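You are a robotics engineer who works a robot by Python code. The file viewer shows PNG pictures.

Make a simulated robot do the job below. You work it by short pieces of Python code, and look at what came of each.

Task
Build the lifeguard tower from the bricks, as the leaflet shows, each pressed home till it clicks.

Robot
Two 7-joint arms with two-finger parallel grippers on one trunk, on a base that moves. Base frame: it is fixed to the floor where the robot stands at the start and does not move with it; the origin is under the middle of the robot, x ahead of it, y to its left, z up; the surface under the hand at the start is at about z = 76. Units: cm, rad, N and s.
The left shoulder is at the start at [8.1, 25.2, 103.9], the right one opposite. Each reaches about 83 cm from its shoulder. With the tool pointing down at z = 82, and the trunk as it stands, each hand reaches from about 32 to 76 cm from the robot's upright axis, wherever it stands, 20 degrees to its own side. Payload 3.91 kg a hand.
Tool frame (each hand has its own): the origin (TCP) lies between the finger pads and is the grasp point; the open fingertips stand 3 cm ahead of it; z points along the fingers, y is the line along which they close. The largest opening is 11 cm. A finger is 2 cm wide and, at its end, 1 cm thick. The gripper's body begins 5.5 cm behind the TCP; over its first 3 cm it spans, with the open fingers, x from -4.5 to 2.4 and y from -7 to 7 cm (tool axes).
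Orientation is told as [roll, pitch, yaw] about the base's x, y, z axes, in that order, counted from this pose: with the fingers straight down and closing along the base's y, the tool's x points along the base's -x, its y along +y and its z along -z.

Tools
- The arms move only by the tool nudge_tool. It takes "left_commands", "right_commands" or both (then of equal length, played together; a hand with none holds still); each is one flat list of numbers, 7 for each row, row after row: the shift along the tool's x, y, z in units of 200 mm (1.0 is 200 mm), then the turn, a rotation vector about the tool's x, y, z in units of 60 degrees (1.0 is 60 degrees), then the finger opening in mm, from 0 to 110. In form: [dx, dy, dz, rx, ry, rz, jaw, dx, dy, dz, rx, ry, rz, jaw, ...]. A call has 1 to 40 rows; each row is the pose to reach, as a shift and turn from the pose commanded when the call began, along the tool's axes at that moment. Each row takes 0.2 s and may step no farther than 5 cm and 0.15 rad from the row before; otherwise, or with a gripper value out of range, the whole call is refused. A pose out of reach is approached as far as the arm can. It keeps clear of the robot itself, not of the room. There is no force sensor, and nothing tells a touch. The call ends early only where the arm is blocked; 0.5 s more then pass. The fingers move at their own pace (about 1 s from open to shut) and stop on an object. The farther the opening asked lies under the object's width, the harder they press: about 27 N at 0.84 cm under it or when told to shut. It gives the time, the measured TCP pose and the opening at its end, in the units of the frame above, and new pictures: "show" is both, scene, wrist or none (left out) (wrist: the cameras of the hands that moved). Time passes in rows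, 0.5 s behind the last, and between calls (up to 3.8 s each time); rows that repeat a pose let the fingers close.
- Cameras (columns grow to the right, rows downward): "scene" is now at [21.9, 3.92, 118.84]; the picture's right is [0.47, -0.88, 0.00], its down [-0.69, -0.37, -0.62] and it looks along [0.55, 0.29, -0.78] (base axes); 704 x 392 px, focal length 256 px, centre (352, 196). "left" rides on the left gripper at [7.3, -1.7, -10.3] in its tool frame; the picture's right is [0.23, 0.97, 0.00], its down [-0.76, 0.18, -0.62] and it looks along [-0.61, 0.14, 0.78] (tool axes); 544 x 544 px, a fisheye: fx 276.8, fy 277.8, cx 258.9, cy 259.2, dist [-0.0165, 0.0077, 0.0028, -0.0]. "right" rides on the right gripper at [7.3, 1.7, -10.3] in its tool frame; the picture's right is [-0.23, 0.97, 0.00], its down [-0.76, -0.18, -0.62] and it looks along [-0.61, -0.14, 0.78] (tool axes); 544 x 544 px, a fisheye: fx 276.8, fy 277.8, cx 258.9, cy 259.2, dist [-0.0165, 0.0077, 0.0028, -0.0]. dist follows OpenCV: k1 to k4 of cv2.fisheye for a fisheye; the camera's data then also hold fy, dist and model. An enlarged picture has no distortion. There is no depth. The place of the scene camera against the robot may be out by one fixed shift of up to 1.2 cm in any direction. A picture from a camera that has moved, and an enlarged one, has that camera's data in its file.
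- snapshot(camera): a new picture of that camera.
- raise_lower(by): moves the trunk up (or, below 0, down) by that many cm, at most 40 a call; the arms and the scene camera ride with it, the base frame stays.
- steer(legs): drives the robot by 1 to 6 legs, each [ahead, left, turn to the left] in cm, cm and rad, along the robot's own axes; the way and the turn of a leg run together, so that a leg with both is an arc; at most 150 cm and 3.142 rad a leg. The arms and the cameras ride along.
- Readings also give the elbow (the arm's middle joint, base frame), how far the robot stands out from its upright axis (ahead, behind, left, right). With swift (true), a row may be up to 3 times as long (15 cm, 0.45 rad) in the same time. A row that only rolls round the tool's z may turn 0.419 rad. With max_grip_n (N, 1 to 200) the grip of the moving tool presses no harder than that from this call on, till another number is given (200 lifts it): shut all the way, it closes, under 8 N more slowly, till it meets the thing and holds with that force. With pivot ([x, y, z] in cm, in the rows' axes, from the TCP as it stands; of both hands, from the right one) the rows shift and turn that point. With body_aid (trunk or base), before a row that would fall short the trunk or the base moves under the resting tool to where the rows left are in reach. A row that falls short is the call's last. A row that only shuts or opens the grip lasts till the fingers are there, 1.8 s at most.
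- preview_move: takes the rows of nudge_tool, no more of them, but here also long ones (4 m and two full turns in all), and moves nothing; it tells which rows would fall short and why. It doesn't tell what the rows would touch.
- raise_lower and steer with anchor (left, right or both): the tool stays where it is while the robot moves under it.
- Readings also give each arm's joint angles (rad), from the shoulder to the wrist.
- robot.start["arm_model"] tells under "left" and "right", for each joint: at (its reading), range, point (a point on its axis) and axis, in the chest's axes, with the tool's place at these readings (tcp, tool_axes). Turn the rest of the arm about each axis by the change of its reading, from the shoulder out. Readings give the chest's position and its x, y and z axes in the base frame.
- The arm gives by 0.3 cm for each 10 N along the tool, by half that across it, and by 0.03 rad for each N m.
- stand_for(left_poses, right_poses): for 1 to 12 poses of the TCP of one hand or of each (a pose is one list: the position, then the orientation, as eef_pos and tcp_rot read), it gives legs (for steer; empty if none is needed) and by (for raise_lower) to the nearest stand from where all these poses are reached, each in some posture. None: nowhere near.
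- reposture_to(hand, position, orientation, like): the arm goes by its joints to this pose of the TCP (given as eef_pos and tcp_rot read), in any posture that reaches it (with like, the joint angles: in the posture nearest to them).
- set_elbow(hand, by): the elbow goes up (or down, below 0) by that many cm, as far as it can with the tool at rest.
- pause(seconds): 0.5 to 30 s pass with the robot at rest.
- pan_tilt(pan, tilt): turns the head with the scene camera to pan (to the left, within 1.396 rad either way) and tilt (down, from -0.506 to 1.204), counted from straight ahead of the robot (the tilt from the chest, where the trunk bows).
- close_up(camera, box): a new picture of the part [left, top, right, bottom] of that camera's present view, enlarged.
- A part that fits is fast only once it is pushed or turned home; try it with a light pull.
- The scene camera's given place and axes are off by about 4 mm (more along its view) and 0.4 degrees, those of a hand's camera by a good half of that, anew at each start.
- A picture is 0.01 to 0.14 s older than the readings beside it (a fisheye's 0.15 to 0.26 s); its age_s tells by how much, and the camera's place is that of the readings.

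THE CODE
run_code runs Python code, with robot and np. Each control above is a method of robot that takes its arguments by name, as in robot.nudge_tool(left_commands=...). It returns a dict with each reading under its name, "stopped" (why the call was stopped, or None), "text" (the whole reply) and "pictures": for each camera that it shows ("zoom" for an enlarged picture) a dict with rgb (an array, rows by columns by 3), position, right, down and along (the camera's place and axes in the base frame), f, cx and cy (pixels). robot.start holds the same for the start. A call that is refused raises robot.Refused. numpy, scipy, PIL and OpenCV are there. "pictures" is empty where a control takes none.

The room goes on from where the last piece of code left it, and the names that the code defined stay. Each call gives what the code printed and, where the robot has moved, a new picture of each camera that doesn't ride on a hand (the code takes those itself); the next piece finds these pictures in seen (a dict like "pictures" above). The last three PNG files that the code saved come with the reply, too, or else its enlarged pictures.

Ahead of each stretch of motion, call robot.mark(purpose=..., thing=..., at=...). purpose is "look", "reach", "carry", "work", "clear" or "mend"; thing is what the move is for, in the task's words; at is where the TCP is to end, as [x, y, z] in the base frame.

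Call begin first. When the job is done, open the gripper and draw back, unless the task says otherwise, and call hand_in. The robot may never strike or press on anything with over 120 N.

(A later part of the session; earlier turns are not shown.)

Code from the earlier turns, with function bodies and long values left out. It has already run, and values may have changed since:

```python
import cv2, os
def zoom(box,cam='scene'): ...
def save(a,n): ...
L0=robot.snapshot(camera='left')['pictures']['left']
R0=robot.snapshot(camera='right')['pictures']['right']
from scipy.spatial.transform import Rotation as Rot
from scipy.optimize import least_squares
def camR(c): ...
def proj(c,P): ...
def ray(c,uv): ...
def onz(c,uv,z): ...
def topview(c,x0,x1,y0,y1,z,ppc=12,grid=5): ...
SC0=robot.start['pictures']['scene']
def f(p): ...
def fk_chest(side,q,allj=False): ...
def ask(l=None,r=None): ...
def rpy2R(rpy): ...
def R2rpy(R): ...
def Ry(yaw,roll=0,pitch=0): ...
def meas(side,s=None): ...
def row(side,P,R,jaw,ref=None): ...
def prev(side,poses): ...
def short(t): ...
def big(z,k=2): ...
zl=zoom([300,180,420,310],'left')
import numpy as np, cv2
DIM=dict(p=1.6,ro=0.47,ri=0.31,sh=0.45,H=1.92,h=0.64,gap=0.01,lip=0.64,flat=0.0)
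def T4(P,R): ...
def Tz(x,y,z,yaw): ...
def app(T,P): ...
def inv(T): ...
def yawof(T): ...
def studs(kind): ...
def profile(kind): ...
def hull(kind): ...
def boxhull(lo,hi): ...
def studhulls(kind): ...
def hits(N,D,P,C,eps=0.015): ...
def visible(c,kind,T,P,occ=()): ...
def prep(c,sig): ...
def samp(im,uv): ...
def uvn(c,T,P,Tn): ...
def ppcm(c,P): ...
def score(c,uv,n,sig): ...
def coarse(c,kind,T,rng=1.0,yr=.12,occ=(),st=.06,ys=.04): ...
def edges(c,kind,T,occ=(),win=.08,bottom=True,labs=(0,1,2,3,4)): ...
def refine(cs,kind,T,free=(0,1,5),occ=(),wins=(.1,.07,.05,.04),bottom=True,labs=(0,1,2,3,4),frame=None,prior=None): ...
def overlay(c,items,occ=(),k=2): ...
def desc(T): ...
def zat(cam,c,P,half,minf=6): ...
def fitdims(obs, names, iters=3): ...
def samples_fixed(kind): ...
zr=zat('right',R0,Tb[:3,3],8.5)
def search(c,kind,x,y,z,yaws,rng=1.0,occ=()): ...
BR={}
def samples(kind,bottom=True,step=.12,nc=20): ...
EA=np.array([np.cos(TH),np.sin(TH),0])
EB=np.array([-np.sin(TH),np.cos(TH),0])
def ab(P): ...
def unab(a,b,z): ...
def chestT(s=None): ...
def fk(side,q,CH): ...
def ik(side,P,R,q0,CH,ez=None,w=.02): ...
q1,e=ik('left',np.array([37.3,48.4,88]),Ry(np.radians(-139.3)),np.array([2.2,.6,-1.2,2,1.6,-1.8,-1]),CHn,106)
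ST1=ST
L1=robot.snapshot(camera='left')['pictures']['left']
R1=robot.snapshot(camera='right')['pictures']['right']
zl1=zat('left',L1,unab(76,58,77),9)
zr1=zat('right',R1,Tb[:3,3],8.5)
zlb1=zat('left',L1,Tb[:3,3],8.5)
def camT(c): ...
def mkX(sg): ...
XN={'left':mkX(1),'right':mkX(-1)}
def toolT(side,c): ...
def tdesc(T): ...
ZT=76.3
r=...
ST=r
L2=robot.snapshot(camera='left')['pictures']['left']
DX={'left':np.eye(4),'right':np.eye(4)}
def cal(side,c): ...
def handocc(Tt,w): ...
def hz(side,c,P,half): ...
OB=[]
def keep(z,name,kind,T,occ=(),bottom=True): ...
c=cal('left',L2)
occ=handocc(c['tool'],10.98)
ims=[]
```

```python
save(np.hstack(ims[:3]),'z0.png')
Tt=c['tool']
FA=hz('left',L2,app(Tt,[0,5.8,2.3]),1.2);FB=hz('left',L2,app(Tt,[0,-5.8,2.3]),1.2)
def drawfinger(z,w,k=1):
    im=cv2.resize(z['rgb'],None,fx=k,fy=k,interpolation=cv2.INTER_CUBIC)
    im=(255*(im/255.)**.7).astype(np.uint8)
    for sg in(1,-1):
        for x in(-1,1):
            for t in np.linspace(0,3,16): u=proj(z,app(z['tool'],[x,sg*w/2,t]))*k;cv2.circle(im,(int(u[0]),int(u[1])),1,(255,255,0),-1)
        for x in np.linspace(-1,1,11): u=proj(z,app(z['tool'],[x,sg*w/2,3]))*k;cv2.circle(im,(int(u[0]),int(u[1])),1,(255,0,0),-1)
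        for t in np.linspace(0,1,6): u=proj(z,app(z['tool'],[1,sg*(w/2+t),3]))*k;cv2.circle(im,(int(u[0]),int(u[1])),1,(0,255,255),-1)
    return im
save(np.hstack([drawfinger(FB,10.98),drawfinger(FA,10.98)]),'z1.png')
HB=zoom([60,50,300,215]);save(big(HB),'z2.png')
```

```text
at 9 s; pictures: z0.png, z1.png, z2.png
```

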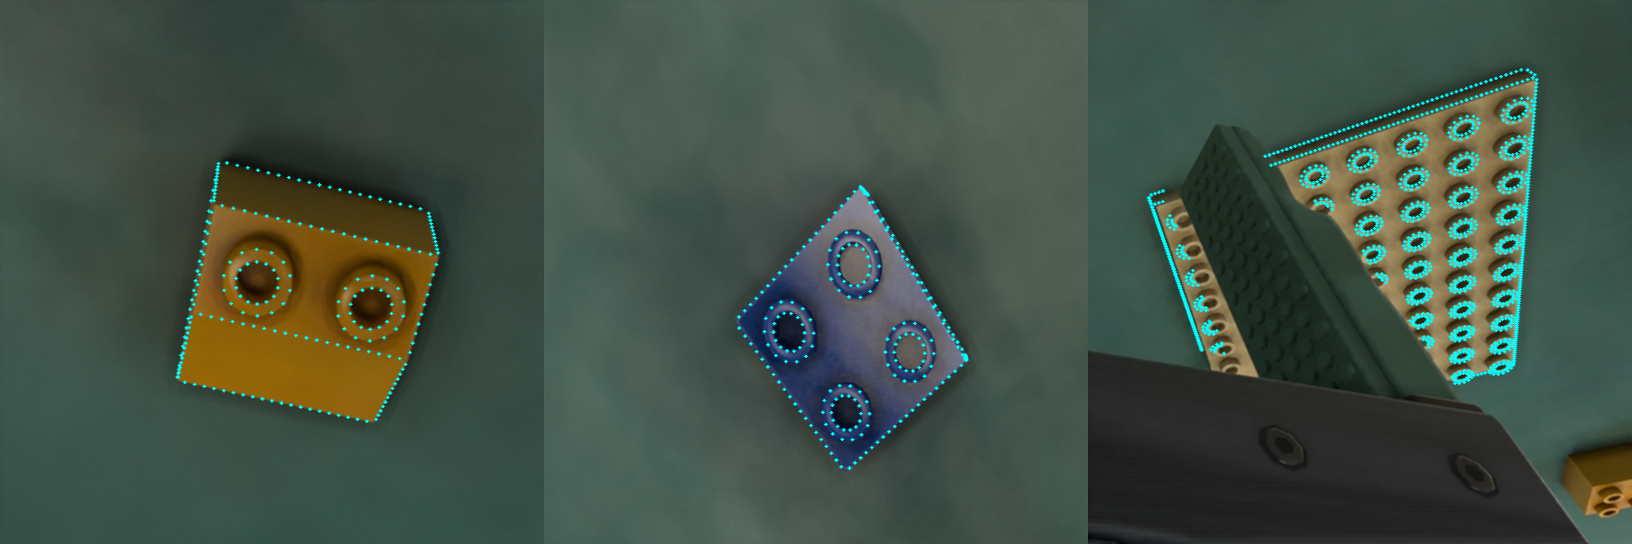

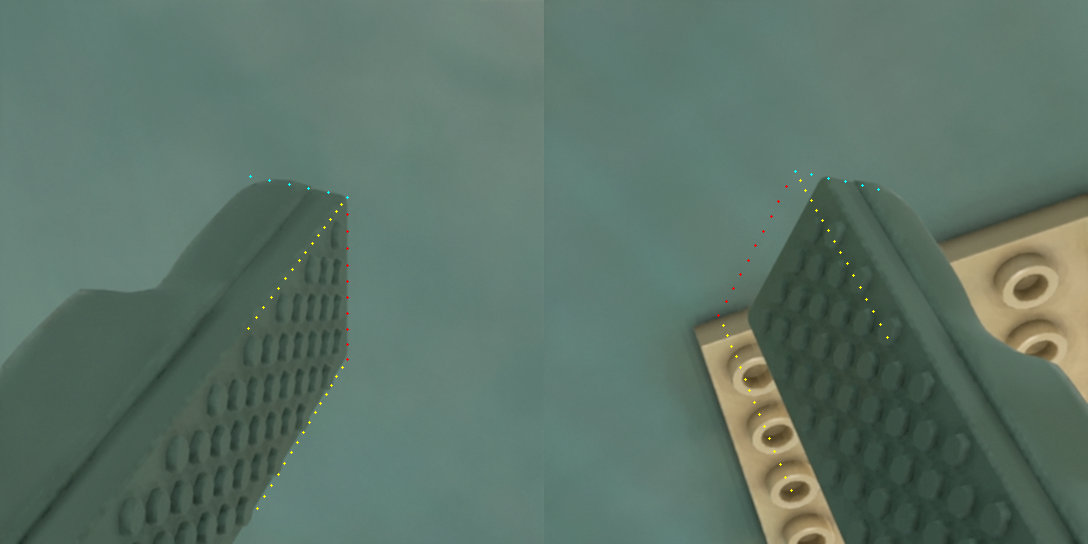

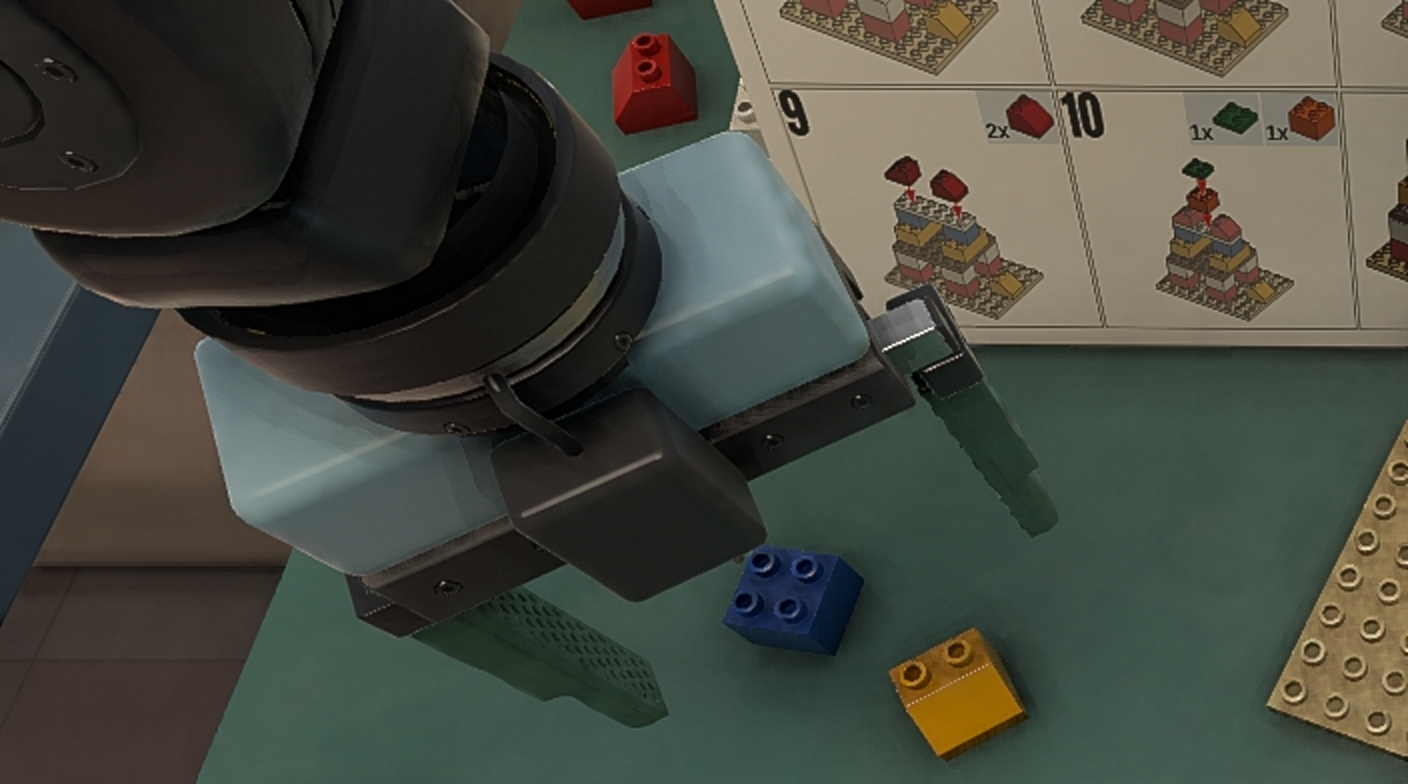

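```python
OB=[]
for n in('slopeY','blueL','base'):
    z,T=globals()['f_'+n];keep(z,n,BR[n][0],T,occ)
def addobs(side,z,names,w=10.98,free=(0,1,2,5),rng=.5):
    z=cal(side,z);oc=handocc(z['tool'],w)
    for n in names:
        kind,T=BR[n];T,sc=coarse(z,kind,T,rng=rng,yr=0,occ=oc);T,info=refine(z,kind,T,free=free,occ=oc,wins=(.12,.1,.07,.05));print(side,n,desc(T),round(sc,2),info['med']);keep(z,n,kind,T,oc)
BR['base'][1]=Tz(43.55,28.7,76.15,np.radians(-101))
addobs('left',L0,['base'],free=(0,1,2,3,4,5));addobs('left',L0,['slopeY','blueL','redL1'],free=(0,1,5));addobs('left',L1,['slopeY','blueL','redL1'],free=(0,1,5))
addobs('left',zlb1,['base'],free=(0,1,2,3,4,5));addobs('left',zl1,['whiteL1','whiteL2','slopeL','redL2']);addobs('left',zl,['whiteL1','plateW'])
BR['base'][1]=Tz(43.4,28.7,76.55,np.radians(-100.9))
addobs('right',zr,['base'],free=(0,1,2,3,4,5));addobs('right',zr1,['base'],free=(0,1,2,3,4,5))
BR['base'][1]=Tz(43.5,28.7,ZT,np.radians(-101))
FING=[('left',FB,10.98,[(1,-1,346,196),(-1,-1,348,357)]),('left',FA,10.98,[(1,1,279,177),(-1,1,206,320)])]
def v2T(v): return T4(v[:3],Rot.from_rotvec(v[3:]).as_matrix())
def dxT(side,v):
    m=T4(XN[side][:3,3],np.eye(3)); return m@v2T(v)@inv(m)
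REL={}  # placed bricks: pose in the base plate's frame
def bundle(apply=True):
    global ZT
    names=sorted({o[2] for o in OB if o[2] not in REL});nO=len(OB)
    def un(x):
        D={'left':dxT('left',x[:6]),'right':dxT('right',x[6:12])};zt=ZT+x[12];Ts={}
        for i,n in enumerate(names):
            T=BR[n][1];v=x[15+3*i:18+3*i];Ts[n]=Tz(T[0,3]+v[0],T[1,3]+v[1],zt,yawof(T)+v[2])
        for n in REL: Ts[n]=Ts['base']@REL[n]
        return D,zt,Ts
    def cam(side,z,D):
        Tc=z['tool']@D[side]@XN[side];return dict(z,position=Tc[:3,3],right=Tc[:3,0],down=Tc[:3,1],along=Tc[:3,2])
    def res(x,split=False):
        D,zt,Ts=un(x);o=[]
        for side,z,n,kind,e in OB:
            cc=cam(side,z,D);o.append(((proj(cc,app(Ts[n],e[0]))-e[1])*e[2]).sum(1)*np.sqrt(e[3]/len(e[0])*20)/ppcm(cc,Ts[n][:3,3])/.03)
        for side,z,w,pts in FING:
            cc=cam(side,z,D)
            for sx,sy,u,v in pts:
                p=app(z['tool'],[sx*(1+x[14]),sy*(w/2+x[13]),3]);o.append((proj(cc,p)-[u,v])/ppcm(cc,p)/.02)
        if split: return o
        o.append(x[:12]/np.tile([.2,.2,.2,.004,.004,.004],2));o.append(x[13:15]/.15);return np.concatenate(o)
    s=least_squares(res,np.zeros(15+3*len(names)),loss='soft_l1',f_scale=1,x_scale='jac');D,zt,Ts=un(s.x)
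    sd=np.sqrt(np.diag(np.linalg.inv(s.jac.T@s.jac)))
    print('left',s.x[:3],np.degrees(s.x[3:6]),sd[:3]);print('right',s.x[6:9],np.degrees(s.x[9:12]),sd[6:9]);print('table',round(zt,3),round(sd[12],3),'pad',s.x[13:15]);print('base',desc(Ts['base']))
    print([ (o[2],round(float(np.sqrt((r_**2).sum()/20)*.03),3)) for o,r_ in zip(OB,res(s.x,True))], [r_.round(1).tolist() for r_ in res(s.x,True)[nO:]])
    if apply:
        DX.update(D);ZT=zt
        for n in BR: BR[n][1][2,3]=zt
        for n in names: BR[n][1]=Ts[n]
bundle();print(desc(BR['slopeY'][1]))
```

```text
left base xyz [43.643 28.674 76.26 ] rp [ 0.4  -0.11] yaw -100.95 0.27 0.0525
left slopeY xyz [37.362 48.298 76.3  ] rp [0. 0.] yaw -137.45 0.47 0.0357
left blueL xyz [39.834 55.368 76.3  ] rp [0. 0.] yaw -0.15 0.29 0.0578
left redL1 xyz [42.674 67.445 76.3  ] rp [0. 0.] yaw -4.17 0.35 0.0812
left slopeY xyz [37.38  48.381 76.3  ] rp [0. 0.] yaw -140.64 0.42 0.0844
left blueL xyz [39.831 55.548 76.3  ] rp [0. 0.] yaw 1.21 0.28 0.0457
left redL1 xyz [42.745 67.56  76.3  ] rp [0. 0.] yaw -4.07 0.29 0.0393
left base xyz [43.598 28.814 76.273] rp [ 0.37 -0.04] yaw -100.93 0.55 0.0413
left whiteL1 xyz [61.678 64.881 76.225] rp [0. 0.] yaw 13.75 0.63 0.0112
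left whiteL2 xyz [72.247 69.326 76.319] rp [0. 0.] yaw -23.16 0.63 0.0147
left slopeL xyz [62.579 71.663 76.084] rp [0. 0.] yaw 116.51 0.62 0.0152
left redL2 xyz [68.928 76.672 75.937] rp [0. 0.] yaw 26.59 0.64 0.0122
left whiteL1 xyz [61.605 64.812 76.421] rp [0. 0.] yaw 13.45 0.47 0.0152
left plateW xyz [52.413 67.548 76.497] rp [0. 0.] yaw 63.46 0.66 0.0171
right base xyz [43.331 28.665 76.626] rp [0.31 0.14] yaw -100.99 0.67 0.0225
right base xyz [43.436 28.703 76.561] rp [0.29 0.09] yaw -100.89 0.61 0.0124
left [-0.135 -0.221  0.048] [-0.076  0.279  0.037] [0.029 0.013 0.032]
right [-0.14  -0.158  0.494] [0.047 0.09  0.237] [0.081 0.047 0.048]
table 76.034 0.038 pad [ 0.16  -0.017]
base xyz [43.529 28.53  76.034] rp [0. 0.] yaw -101.10
[('slopeY', 0.016), ('blueL', 0.043), ('base', 0.081), ('base', 0.1), ('slopeY', 0.092), ('blueL', 0.1), ('redL1', 0.115), ('slopeY', 0.115), ('blueL', 0.106), ('redL1', 0.08), ('base', 0.064), ('whiteL1', 0.029), ('whiteL2', 0.019), ('slopeL', 0.02), ('redL2', 0.021), ('whiteL1', 0.038), ('plateW', 0.024), ('base', 0.035), ('base', 0.025)] [[1.9, 0.2], [0.7, 0.5], [4.0, -0.3], [1.7, -0.8]]
xyz [37.334 48.155 76.034] rp [0. 0.] yaw -138.98
at 9 s; pictures: none, as the robot has not moved
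```

```python
DX={'left':np.eye(4),'right':np.eye(4)}
PIC=[('left',f_slopeY[0],['slopeY'],10.98),('left',f_blueL[0],['blueL'],10.98),('left',f_base[0],['base'],10.98),('left',zlb1,['base'],10.98),('left',zl1,['whiteL1','whiteL2','slopeL','redL2'],10.98),('left',zl,['whiteL1','plateW'],10.98),('right',zr,['base'],10.99),('right',zr1,['base'],10.99)]
import glob
print(sorted(os.listdir('pics'))[-5:],len(os.listdir('pics')))
def reobs(show=False):
    OB.clear()
    for side,z,names,w in PIC:
        z=cal(side,z);oc=handocc(z['tool'],w)
        for n in names:
            kind,T=BR[n];fr=(0,1,2,3,4,5) if n=='base' else (0,1,2,5);best=[]
            for dz in((0,.2,.4) if show else (0,)):
                T1,sc=coarse(z,kind,Tz(0,0,dz,0)@T,rng=.42,yr=0,occ=oc);best.append((sc,T1))
            T=max(best,key=lambda a:a[0])[1]
            T,info=refine(z,kind,T,free=fr,occ=oc,wins=(.12,.1,.08,.07,.06,.05));keep(z,n,kind,T,oc)
            if show: print(side,n,desc(T),info['med'])
reobs(True);bundle()
```

```text
['113_zoom.png', '114_zoom.json', '114_zoom.png', '115_zoom.json', '115_zoom.png'] 130
left slopeY xyz [37.518 48.037 76.144] rp [0. 0.] yaw -138.96 0.0049
left blueL xyz [40.042 55.131 75.994] rp [0. 0.] yaw 1.13 0.0127
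left base xyz [43.654 28.369 76.079] rp [-0.11  0.07] yaw -101.46 0.0136
left base xyz [43.598 28.815 76.274] rp [ 0.36 -0.05] yaw -100.94 0.0412
left whiteL1 xyz [61.677 64.881 76.226] rp [0. 0.] yaw 13.76 0.0113
left whiteL2 xyz [72.243 69.326 76.324] rp [0. 0.] yaw -23.18 0.0148
left slopeL xyz [62.578 71.664 76.086] rp [0. 0.] yaw 116.50 0.0154
left redL2 xyz [68.927 76.672 75.939] rp [0. 0.] yaw 26.59 0.0122
left whiteL1 xyz [61.607 64.813 76.42 ] rp [0. 0.] yaw 13.44 0.0152
left plateW xyz [52.412 67.547 76.499] rp [0. 0.] yaw 63.46 0.0174
right base xyz [43.331 28.666 76.625] rp [0.31 0.14] yaw -100.99 0.0226
right base xyz [43.436 28.703 76.561] rp [0.29 0.1 ] yaw -100.89 0.0124
left [-0.058 -0.228 -0.063] [-0.092  0.24  -0.106] [0.037 0.023 0.041]
right [-0.215 -0.104  0.33 ] [0.04  0.095 0.22 ] [0.084 0.052 0.067]
table 76.191 0.06 pad [ 0.198 -0.011]
base xyz [43.592 28.598 76.191] rp [0. 0.] yaw -101.12
[('slopeY', 0.008), ('blueL', 0.022), ('base', 0.039), ('base', 0.06), ('whiteL1', 0.02), ('whiteL2', 0.019), ('slopeL', 0.02), ('redL2', 0.021), ('whiteL1', 0.03), ('plateW', 0.024), ('base', 0.035), ('base', 0.026)] [[1.0, 0.0], [-0.5, -0.0], [1.6, 0.4], [-0.8, -0.4]]
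at 9 s; pictures: none, as the robot has not moved
```

```python
lib2=r'''
def boxpts(lo,hi,st=.7):
    g=[np.linspace(a,b,max(2,int((b-a)/st)+1)) for a,b in zip(lo,hi)];P=np.stack(np.meshgrid(*g,indexing='ij'),-1).reshape(-1,3)
    return P[(np.isclose(P,lo)|np.isclose(P,hi)).any(1)]
def cyl(r,z0,z1): return np.array([(r*np.cos(a),r*np.sin(a),z) for a in np.arange(24)*np.pi/12 for z in np.arange(z0,z1+.01,1)])
def handpts(side,w):
    sg=1 if side=='right' else -1;d={}
    f=[]
    for s in(1,-1):
        for x,t,z0,z1,st in((1,1.15,0,3,.35),(1.05,1.9,-4,0,.7),(1.3,2.2,-7,-4,.7)):
            ys=sorted([s*w/2,s*(w/2+t)]);f.append(boxpts([-x,ys[0],z0],[x,ys[1],z1],st))
    d['finger']=np.vstack(f)
    d['body']=np.vstack([boxpts([-2.5,-7,-12],[2.5,7,-5.5]),boxpts([-4.5,-2.3,-11],[-2.5,2.3,-5.5])])
    d['cam']=np.vstack([boxpts([6.2,sg*1.9-2,-13.8],[10.4,sg*1.9+2,-9.3]),boxpts([3,-1,-16],[8,2,-13])*[1,sg,1]])
    d['wrist']=np.vstack([cyl(3.5,-14,-12),cyl(4.5,-16,-14),cyl(5.6,-24,-16)])
    return d
LF=dict(a=60.6,b0=7.0,b1=49.0,lean=np.radians(31.4),L=29.8);WALL=89.2
def dleaf(P):
    q=ab(P)-[LF['a'],0,76.3];s,c=np.sin(LF['lean']),np.cos(LF['lean']);u=q[:,0]*s+q[:,2]*c;n=-q[:,0]*c+q[:,2]*s
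    du=np.maximum(0,np.maximum(-u,u-LF['L']));db=np.maximum(0,np.maximum(LF['b0']-q[:,1],q[:,1]-LF['b1']));dn=np.maximum(0,np.maximum(n,-.4-n))
    return np.sqrt(du**2+db**2+dn**2)
def dbrick(P,kind,T):
    pr,b,H=profile(kind);q=app(inv(T),P);hi=np.array([pr[:,0].max(),b,H+DIM['sh']]);lo=np.array([-hi[0],-b,0])
    return np.linalg.norm(np.maximum(0,np.maximum(q-hi,lo-q)),axis=1)
def P2T(p): return T4(p[:3],rpy2R(p[3:6]))
def clear(side,path,skip=(),held=None,arm=True,q0=None):
    out={};q=np.array(ST[side+'_joint angles']) if q0 is None else q0;CH=chestT();ez=ST[side+'_elbow'][2]
    def upd(k,v,i):
        if k not in out or v<out[k][0]: out[k]=(round(float(v),1),i)
    for i,p in enumerate(path):
        T=P2T(p);parts=handpts(side,max(p[6]/10,held[2] if held else 0))
        if held: pr,b,H=profile(held[0]);parts['brick']=app(held[1],boxpts([pr[:,0].min(),-b,0],[pr[:,0].max(),b,H],.5))
        for k,P in parts.items():
            W=app(T,P);upd('leaf',dleaf(W).min(),(i,k));upd('wall',WALL-ab(W)[:,0].max(),(i,k))
            if k not in('finger','brick'): upd('table',W[:,2].min()-ZT,(i,k))
            for n,(kind,Tb_) in BR.items():
                if n not in skip and np.linalg.norm(Tb_[:2,3]-p[:2])<24: upd(n,dbrick(W,kind,Tb_).min(),(i,k))
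        if arm and (i%2==0 or i==len(path)-1):
            q,e=ik(side,T[:3,3],T[:3,:3],q,CH,ez);pts=fk(side,q,CH)[2];Lf=np.linspace(pts[5],pts[3],14)
            upd('forearm-leaf',dleaf(Lf).min()-5.5,i);upd('-ikerr',-e,i)
    return {k:v for k,v in sorted(out.items(),key=lambda a:a[1][0]) if v[0]<3.5 and not(k=='-ikerr' and v[0]>-.1)},q.round(2)
def spline(wps,v=4.0,w=.135,acc=1.3,rad=None,minrows=1):
    """wps: [x,y,z,roll,pitch,yaw,jaw]; corners rounded; returns rows (without the start)"""
    W=np.array(wps,float);Lr=v/w
    def ln(a,b): d=b-a;return max(np.hypot(np.linalg.norm(d[:3]),.45*Lr*np.linalg.norm(d[3:6])),Lr*np.linalg.norm(d[3:6]),1e-4)
    D=[W[0]]
    for i in range(1,len(W)-1):
        r=4 if rad is None else rad[i-1];a=min(.5 if i>1 else .75,r/ln(W[i-1],W[i]));b=min(.5 if i<len(W)-2 else .75,r/ln(W[i],W[i+1]))
        A=W[i]+(W[i-1]-W[i])*a;B=W[i]+(W[i+1]-W[i])*b
        for t in np.linspace(0,1,13): D.append((1-t)**2*A+2*t*(1-t)*W[i]+t*t*B)
    D.append(W[-1]);D=np.array(D);s=np.r_[0,np.cumsum([ln(a,b) for a,b in zip(D[:-1],D[1:])])];S=s[-1]
    n=minrows
    while True:
        k=np.arange(n);vel=np.minimum(v,np.minimum(acc*(k+.7),acc*(n-k-.45)))
        if vel.sum()>=S: break
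        n+=1
    ss=np.cumsum(vel)/vel.sum()*S
    return np.stack([np.interp(ss,s,D[:,j]) for j in range(7)],1)
def go(left=None,right=None,**kw):
    global ST
    paths={k:np.array(v,float) for k,v in(('left',left),('right',right)) if v is not None};n=max(len(p) for p in paths.values())
    for k in paths: paths[k]=np.vstack([paths[k]]+[paths[k][-1:]]*(n-len(paths[k])))
    for i0 in range(0,n,40):
        a={}
        for k,p in paths.items():
            ref=(CUR[k][:3],rpy2R(CUR[k][3:6]));a[k+'_commands']=[float(x) for q in p[i0:i0+40] for x in row(k,q[:3],rpy2R(q[3:6]),np.clip(q[6],0,110),ref)]
        r=robot.nudge_tool(**a,**kw);ST=r
        for k,p in paths.items(): CUR[k]=p[i0:i0+40][-1].copy()
        if r['stopped'] or 'short' in r['text']: print('!!',r['stopped'],r['text']);break
    for k in paths:
        snap(k);T=PICS[k]['tool'];d=T[:3,3]-CUR[k][:3];dr=Rot.from_matrix(T[:3,:3]@rpy2R(CUR[k][3:6]).T).as_rotvec()
        print(f"t={r['clock']} {k} at {tdesc(T)} off {d.round(3)} {np.degrees(dr).round(2)} w={r[k+'_width']} q={r[k+'_joint angles']} elb={r[k+'_elbow']}")
    return r
def snap(side):
    c=robot.snapshot(camera=side)['pictures'][side];RAW[side]=c;PICS[side]=cal(side,c);return PICS[side]
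def pv(left=None,right=None):
    a={}
    for k,p in(('left',left),('right',right)):
        if p is not None:
            ref=(CUR[k][:3],rpy2R(CUR[k][3:6]));p=np.array(p);p=p[np.unique(np.linspace(0,len(p)-1,min(40,len(p))).round().astype(int))]
            try: print(k,'preview:',robot.preview_move(**{k+'_commands':[float(x) for q in p for x in row(k,q[:3],rpy2R(q[3:6]),np.clip(q[6],0,110),ref)]})['text'][:400])
            except robot.Refused as ex: print('REF',ex)
def near(y,ref): return y+2*np.pi*np.round((ref-y)/(2*np.pi))
def T2P(T,jaw,yref):
    e=R2rpy(T[:3,:3]);e[2]=near(e[2],yref);return np.r_[T[:3,3],e,jaw]
def sync(side):
    CUR[side]=T2P(snap(side)['tool'],CUR[side][6],CUR[side][5])
def up(p,dz,jaw=None):
    p=np.array(p,float);p[2]+=dz
    if jaw is not None: p[6]=jaw
    return p
'''
open('lib2.py','w').write(lib2);exec(lib2)
RAW={};PICS={}
CUR={'left':np.array([37.65,48.7,87,0,0,np.radians(-139.2),110]),'right':np.array([52.2,32.06,100.32,0,0,np.radians(9.7),110])}
def leafov(c):
    im=cv2.resize(np.ascontiguousarray(c['rgb']),None,fx=2,fy=2,interpolation=cv2.INTER_CUBIC);s,cc=np.sin(LF['lean']),np.cos(LF['lean'])
    P=[unab(LF['a']+u*s,b,76.3+u*cc) for u in np.linspace(0,LF['L'],30) for b in(LF['b0'],LF['b1'])]+[unab(LF['a']+u*s,b,76.3+u*cc) for u in (0,LF['L']) for b in np.linspace(LF['b0'],LF['b1'],42)]
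    for u in proj(c,np.array(P))*2: cv2.circle(im,(int(u[0]),int(u[1])),2,(255,0,0),-1)
    return im
save(leafov(cal('right',R1)),'z0.png');save(leafov(cal('left',L1)),'z1.png')
```

```text
at 9 s; pictures: z0.png, z1.png
```

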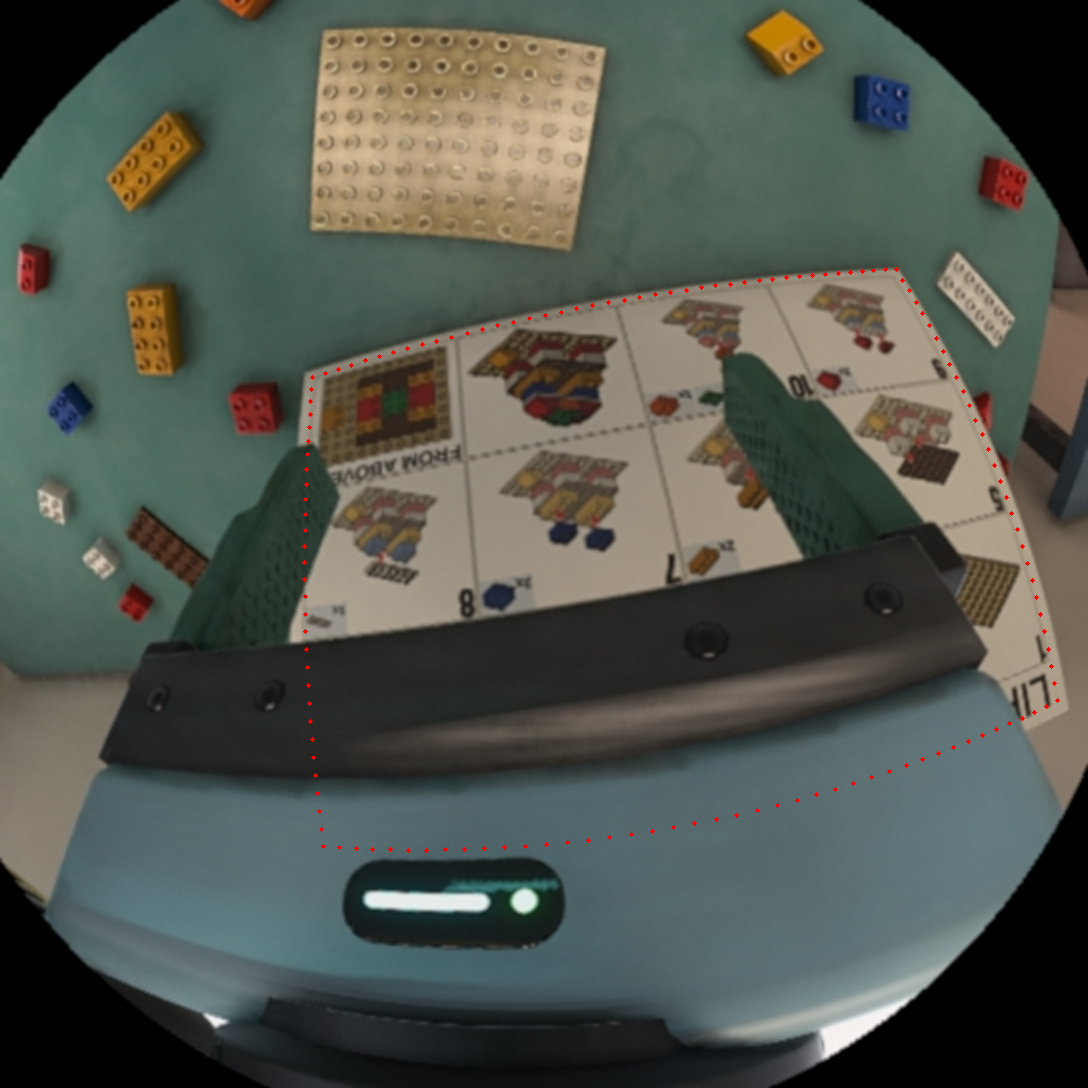

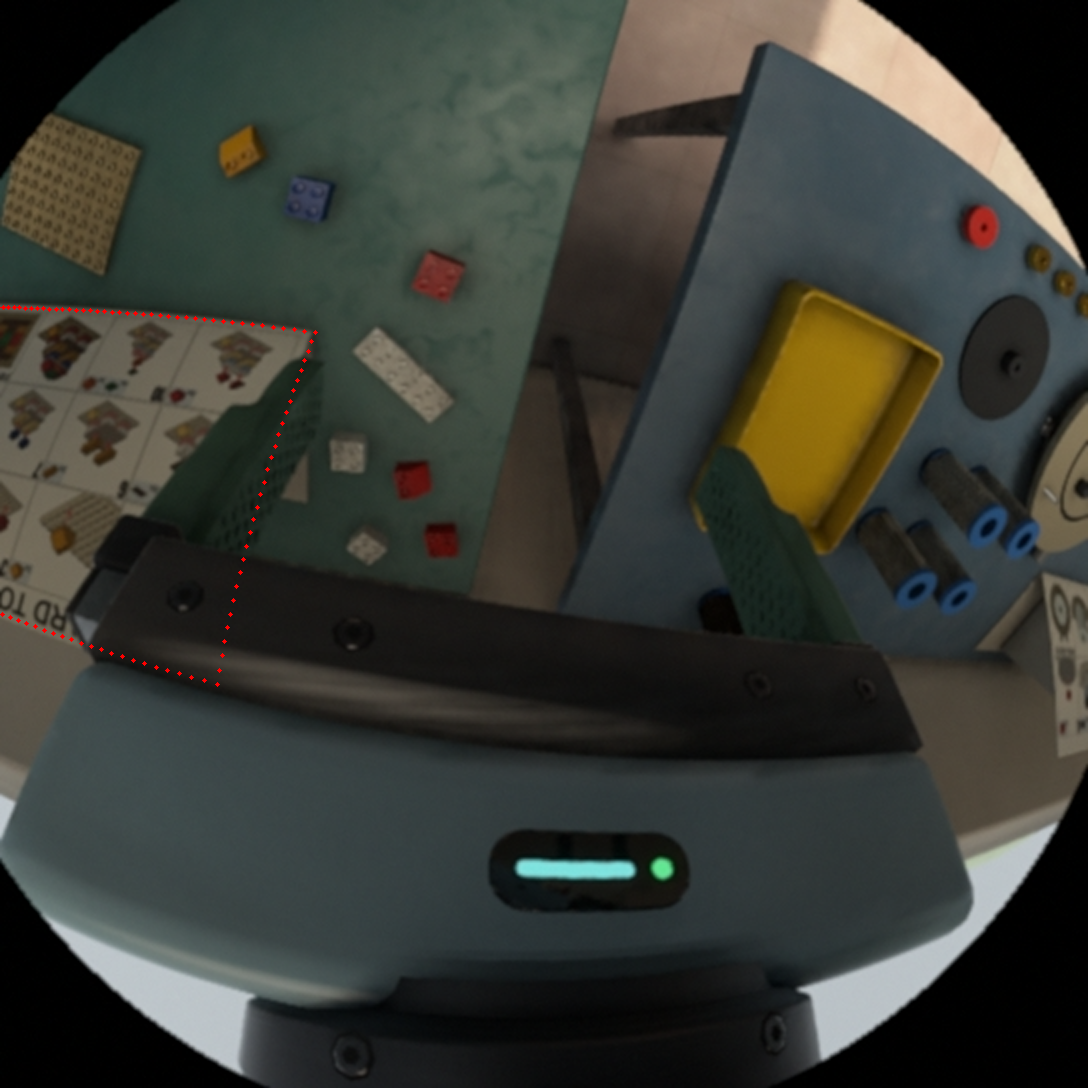

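```python
LF.update(a=60.4,b0=6.5,b1=49.0,lean=np.radians(30),L=30.1)
def tri(obs):
    A=np.zeros((3,3));b=np.zeros(3)
    for c,uv in obs:
        d=ray(c,uv);M=np.eye(3)-np.outer(d,d);A+=M;b+=M@c['position']
    return np.linalg.solve(A,b)
print('side table corner',ab(tri([(L0,[985/2,133/2]),(L1,[768/2,42/2])])),'tray',ab(tri([(L0,[1008/2,330/2]),(L1,[793/2,283/2])])),ab(tri([(L0,[945/2,533/2]),(L1,[700/2,520/2])])))
rad=np.radians
def grasp_pose(name,yaw_ref,h,off=0.,pitch=0.,jaw=52):
    """fingertip's lowest edge h above the brick's bottom; off: shift of the pads along tool x"""
    kind,T=BR[name];y=yawof(T);y+=np.pi/2*np.round((yaw_ref-y)/(np.pi/2));R=rpy2R([0,pitch,y]);xh=np.array([-np.cos(y),-np.sin(y),0])
    tip=T[:3,3]+xh*off+[0,0,h+abs(np.sin(pitch))*1.0]
    return np.r_[tip-3*R[:,2],0,pitch,y,jaw]
gL=grasp_pose('slopeY',rad(-139),.8,off=.4);print(gL)
pl=spline([CUR['left'],up(gL,2.5,56),gL],v=2.5,acc=.7,minrows=7);print(pl.round(2));print(clear('left',pl,skip=['slopeY']))
gR=grasp_pose('redR1',rad(-96),.8);hR=up(gR,4.5,56);hR[:3]+=-1.5*EA-1*EB
pr_=spline([CUR['right'],np.r_[unab(57,3,93),0,0,rad(-70),70],hR]);print(len(pr_));print(clear('right',pr_));pv(pl,pr_)
print(clear('right',spline([hR,up(gR,2),gR]),skip=['redR1']))
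```

```text
side table corner [27.128 79.656 74.871] tray [46.055 87.186 78.29 ] [68.832 85.979 82.981]
[37.724 48.459 79.991  0.     0.    -2.423 52.   ]
[[ 37.66  48.68  86.63   0.     0.    -2.43 105.59]
 [ 37.67  48.63  85.74   0.     0.    -2.43  94.9 ]
 [ 37.69  48.56  84.31   0.     0.    -2.43  79.  ]
 [ 37.71  48.49  82.44   0.     0.    -2.42  62.04]
 [ 37.72  48.46  81.1    0.     0.    -2.42  54.36]
 [ 37.72  48.46  80.28   0.     0.    -2.42  52.46]
 [ 37.72  48.46  79.99   0.     0.    -2.42  52.  ]]
({'blueL': (2.9, (4, 'finger'))}, array([ 2.23,  0.93, -1.83,  2.39,  1.45, -1.4 , -1.13]))
17
({'redR1': (3.0, (16, 'finger'))}, array([ 2.37,  0.73, -1.84,  1.86, -1.46,  1.4 , -0.2 ]))
left preview: every row is in reach
right preview: every row is in reach
({'leaf': (0.3, (3, 'cam'))}, array([ 2.37,  0.64, -1.99,  1.78, -1.46,  1.25, -0.21]))
at 9 s; pictures: scene
```

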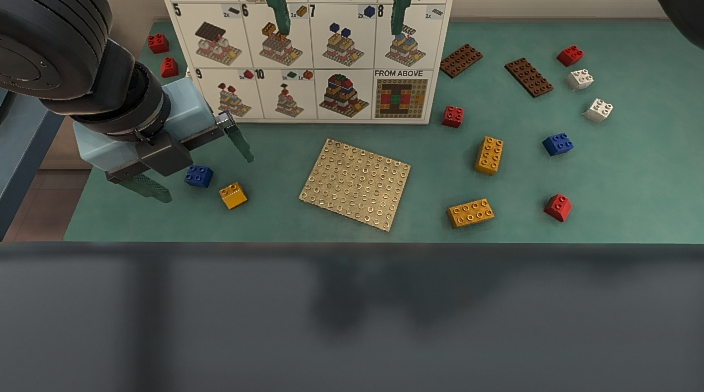

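```python
for yw in(-6,-96,-186):
    for p in(-15,-8,0,8,15):
        g=grasp_pose('redR1',rad(yw),.8,pitch=rad(p),jaw=48);print(yw,p,clear('right',[g],skip=['redR1'],arm=False)[0])
print(ab(BR['redR1'][1][:3,3]))
```

```text
-6 -15 {'leaf': (0.3, (0, 'finger')), 'yel1': (2.8, (0, 'finger'))}
-6 -8 {'leaf': (0.3, (0, 'finger')), 'yel1': (3.0, (0, 'finger'))}
-6 0 {'leaf': (0.2, (0, 'finger')), 'yel1': (3.3, (0, 'finger'))}
-6 8 {'leaf': (0.0, (0, 'body'))}
-6 15 {'leaf': (0.0, (0, 'body'))}
-96 -15 {'leaf': (0.0, (0, 'cam'))}
-96 -8 {'leaf': (0.0, (0, 'cam'))}
-96 0 {'leaf': (0.3, (0, 'cam'))}
-96 8 {'leaf': (1.4, (0, 'cam'))}
-96 15 {'leaf': (2.4, (0, 'cam'))}
-186 -15 {'leaf': (0.0, (0, 'body'))}
-186 -8 {'leaf': (0.0, (0, 'body'))}
-186 0 {'leaf': (0.2, (0, 'finger')), 'yel1': (3.3, (0, 'finger'))}
-186 8 {'leaf': (0.3, (0, 'finger')), 'yel1': (3.0, (0, 'finger'))}
-186 15 {'leaf': (0.3, (0, 'finger')), 'yel1': (2.8, (0, 'finger'))}
[61.011  2.277 76.191]
at 9 s; pictures: none, as the robot has not moved
```

```python
SOFF=np.array([-0.1,-0.45,-0.4])  # scene-frame minus base-frame
def handov(c,side,T,w,k,crop=None):
    im=cv2.resize(np.ascontiguousarray(c['rgb']),None,fx=k,fy=k,interpolation=cv2.INTER_CUBIC)
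    for j,(nm,P) in enumerate(handpts(side,w).items()):
        u=(proj(c,app(T,P)+SOFF)*k).astype(np.int32);cv2.polylines(im,[cv2.convexHull(u)],True,[(255,0,0),(255,255,0),(0,255,0),(0,255,255)][j],1)
    return im
im=handov(SC0,'right',toolT('right',R0),11,4);save(im[:800,1600:],'z0.png')
save(handov(HB,'left',toolT('left',L2),11,2),'z1.png')
```

```text
at 9 s; pictures: z0.png, z1.png
```

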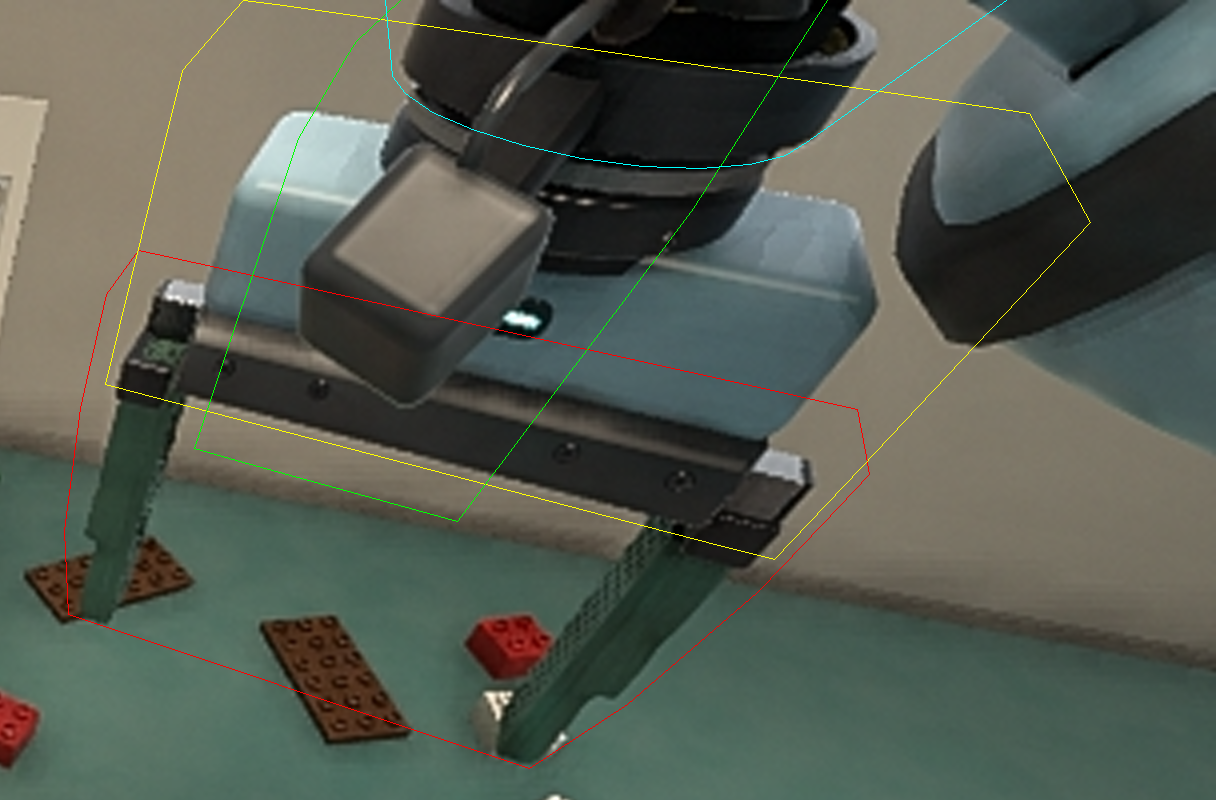

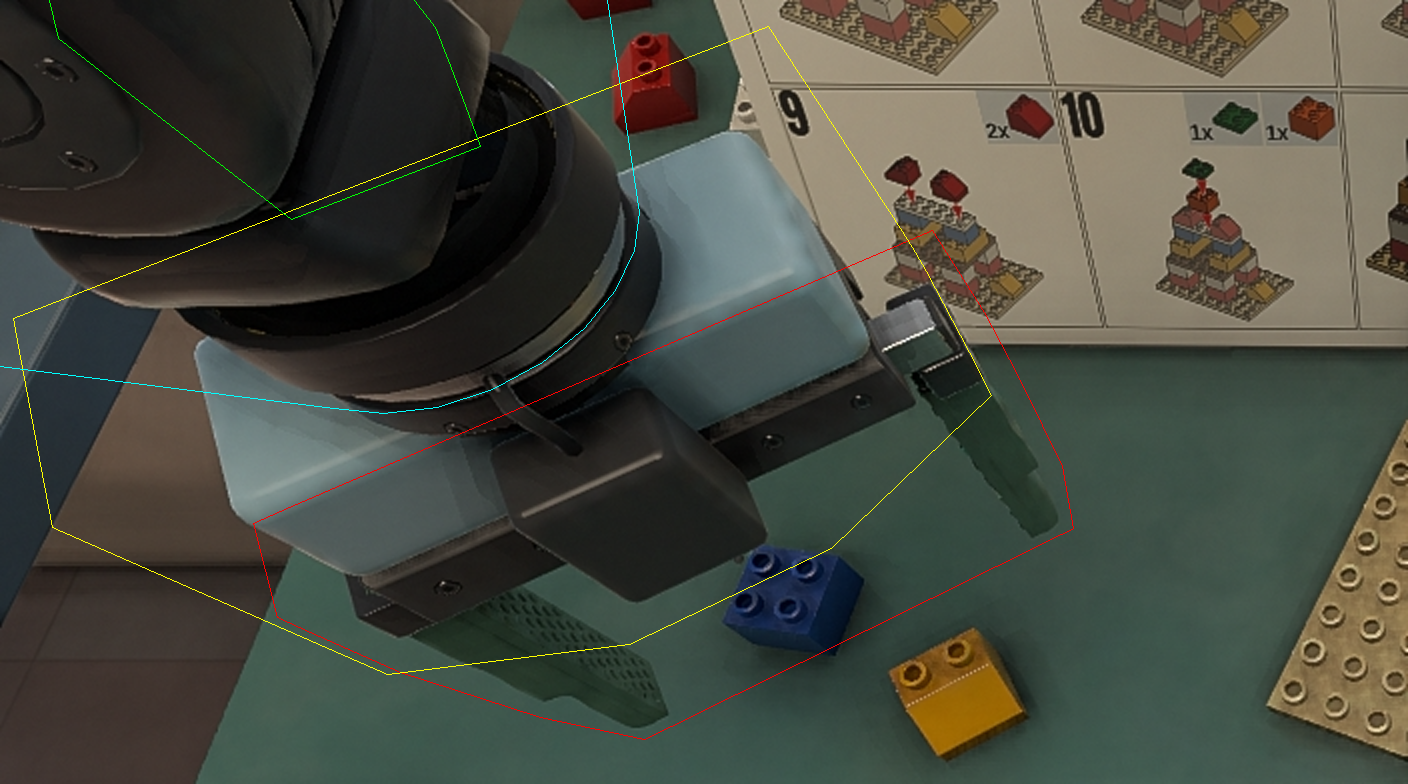

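```python
def handpts(side,w):
    sg=1 if side=='right' else -1;d={};f=[]
    for s in(1,-1):
        for x,t,z0,z1,st in((1,1.1,0,3,.35),(1.05,1.6,-4.5,0,.7),(1.4,1.8,-6.5,-4.5,.7)):
            ys=sorted([s*w/2,s*(w/2+t)]);f.append(boxpts([-x,ys[0],z0],[x,ys[1],z1],st))
    d['finger']=np.vstack(f)
    d['body']=np.vstack([boxpts([-2.4,-6.3,-10.6],[2.4,6.3,-5.5]),boxpts([-4.5,-2,-10.4],[-2.4,2,-5.7])])
    d['cam']=np.vstack([boxpts([6.4,sg*1.85-1.4,-12.8],[9.6,sg*1.85+1.4,-9.5]),boxpts([3,0,-14],[7,2,-12])*[1,sg,1]])
    d['wrist']=np.vstack([cyl(3.4,-12.5,-10.5),cyl(4.2,-15.5,-12.5),cyl(5.2,-24,-16)])
    return d
print(clear('right',[gR],skip=['redR1'],arm=False))
robot.mark(purpose='reach',thing='yellow slope brick',at=[float(x) for x in gL[:3]])
n=len(pr_)
pl=spline([CUR['left'],up(gL,2.5,56),gL],v=2.5,acc=.7,minrows=9)
pl=np.vstack([pl]+[up(gL,0,20)]*(n-len(pl)))
r=go(left=pl,right=pr_)
c=PICS['left'];save(big(c),'z0.png')
zi=hz('left',RAW['left'],app(c['tool'],[0,0,2.3]),2.7);save(drawfinger(zi,r['left_width'],2),'z1.png')
```

```text
({'leaf': (1.1, (0, 'cam'))}, array([ 2.26,  0.12, -1.23,  1.51, -1.48,  1.93, -1.71]))
t=12.5 left at [37.619 48.445 79.976] rpy [  -0.04    0.1  -139.1 ] off [-0.105 -0.014 -0.015] [ 0.1  -0.05 -0.24] w=1.97 q=[2.044, 0.941, -1.632, 2.386, 1.41, -1.517, -1.145] elb=[26.21, 76.91, 101.48]
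t=12.5 right at [58.336 11.426 84.342] rpy [  0.05  -0.18 -96.26] off [-0.069 -0.063 -0.149] [-0.19 -0.03 -0.27] w=5.58 q=[2.213, 0.75, -1.656, 1.862, -1.546, 1.517, -0.185] elb=[46.61, -16.88, 105.18]
at 13 s; pictures: scene, z0.png, z1.png
```

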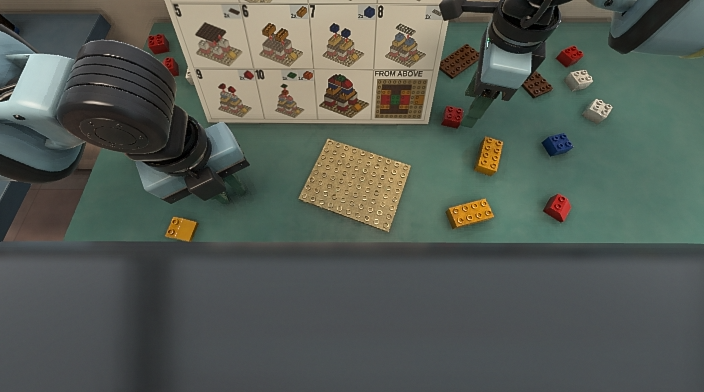

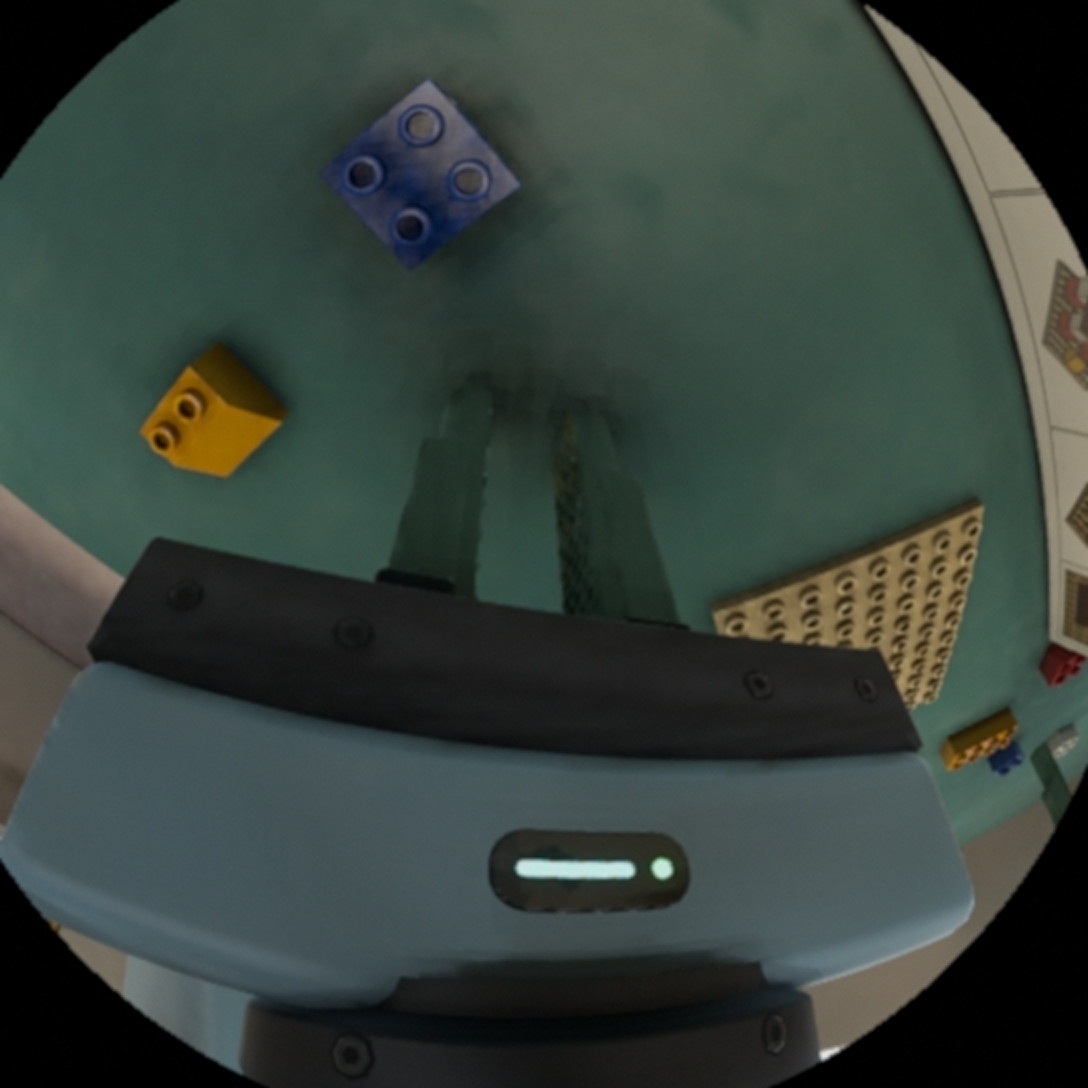

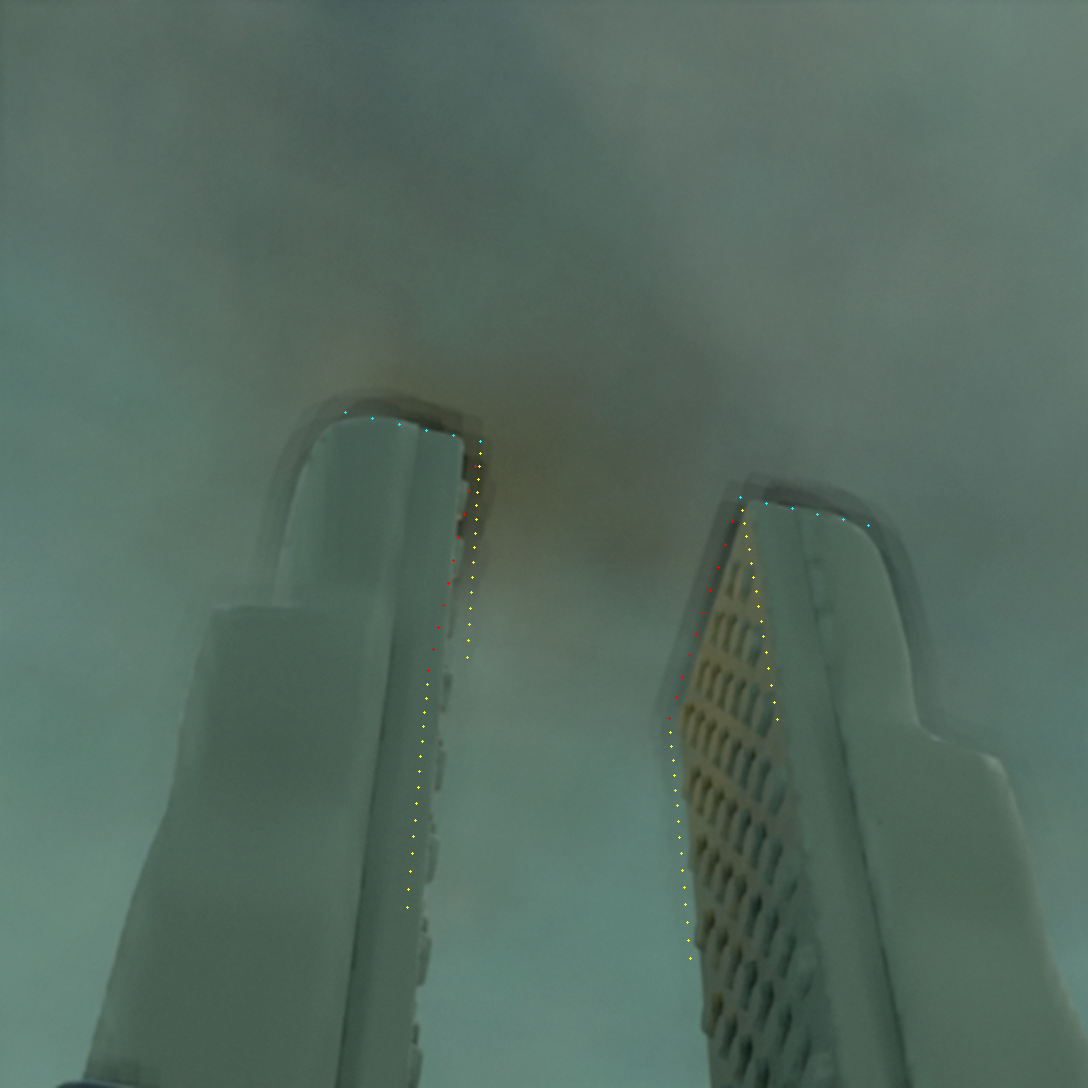

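```python
c=PICS['left'];oc=handocc(c['tool'],1.97)
p=onz(c,[200/2,415/2],ZT+1.5);print(p,ab(p))
z=hz('left',RAW['left'],p,2.8);T,sc=search(z,'slope',p[0],p[1],ZT,rad(np.arange(-180,180,8)),rng=1.2,occ=oc);T,info=refine(z,'slope',T,free=(0,1,2,5),occ=oc);print(desc(T),sc,info,ab(T[:3,3]))
slope_old=BR['slopeY'][1].copy();BR['slopeY'][1]=T;PIC[0]=('left',f_blueL[0],['blueL'],10.98);PIC.pop(1)
a=overlay(z,[('slope',T)],k=1)
z=hz('left',RAW['left'],app(BR['blueL'][1],[0,0,1.5]),2.8);T,sc=coarse(z,'b22',BR['blueL'][1],rng=.4,occ=oc);T,info=refine(z,'b22',T,free=(0,1,2,5),occ=oc);print(desc(T),sc,info,desc(BR['blueL'][1]));PIC.append(('left',z,['blueL'],1.97))
save(np.hstack([a,overlay(z,[('b22',T)],k=1)]),'z0.png')
print('old slope in tool frame',app(inv(c['tool']),app(slope_old,np.array([[-1.57,-1.57,1.89],[-1.57,1.57,1.89],[1.57,1.57,.68],[1.57,-1.57,0]]))))
z2=hz('left',RAW['left'],app(c['tool'],[0,0,2.3]),2.7);save(overlay(z2,[('slope',slope_old)]),'z1.png')
save(big(zoom([130,150,290,240])),'z2.png')
```

```text
[30.86  54.932 77.691] [39.845 48.808 77.691]
xyz [30.564 54.503 76.187] rp [0. 0.] yaw -89.78 0.70206825755995 {'n': 229, 'med': 0.0062, 'x': array([ 0.004,  0.021, -0.004, -0.001])} [39.479 48.437 76.187]
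xyz [39.852 55.475 76.135] rp [0. 0.] yaw 1.52 0.6331826341445698 {'n': 293, 'med': 0.0135, 'x': array([ 0.008, -0.014, -0.056,  0.003])} xyz [39.943 55.289 76.191] rp [0. 0.] yaw 1.32
old slope in tool frame [[ 1.248 -1.515  1.898]
 [ 1.262  1.625  1.896]
 [-1.881  1.639  3.1  ]
 [-1.895 -1.501  3.782]]
at 13 s; pictures: z0.png, z1.png, z2.png
```

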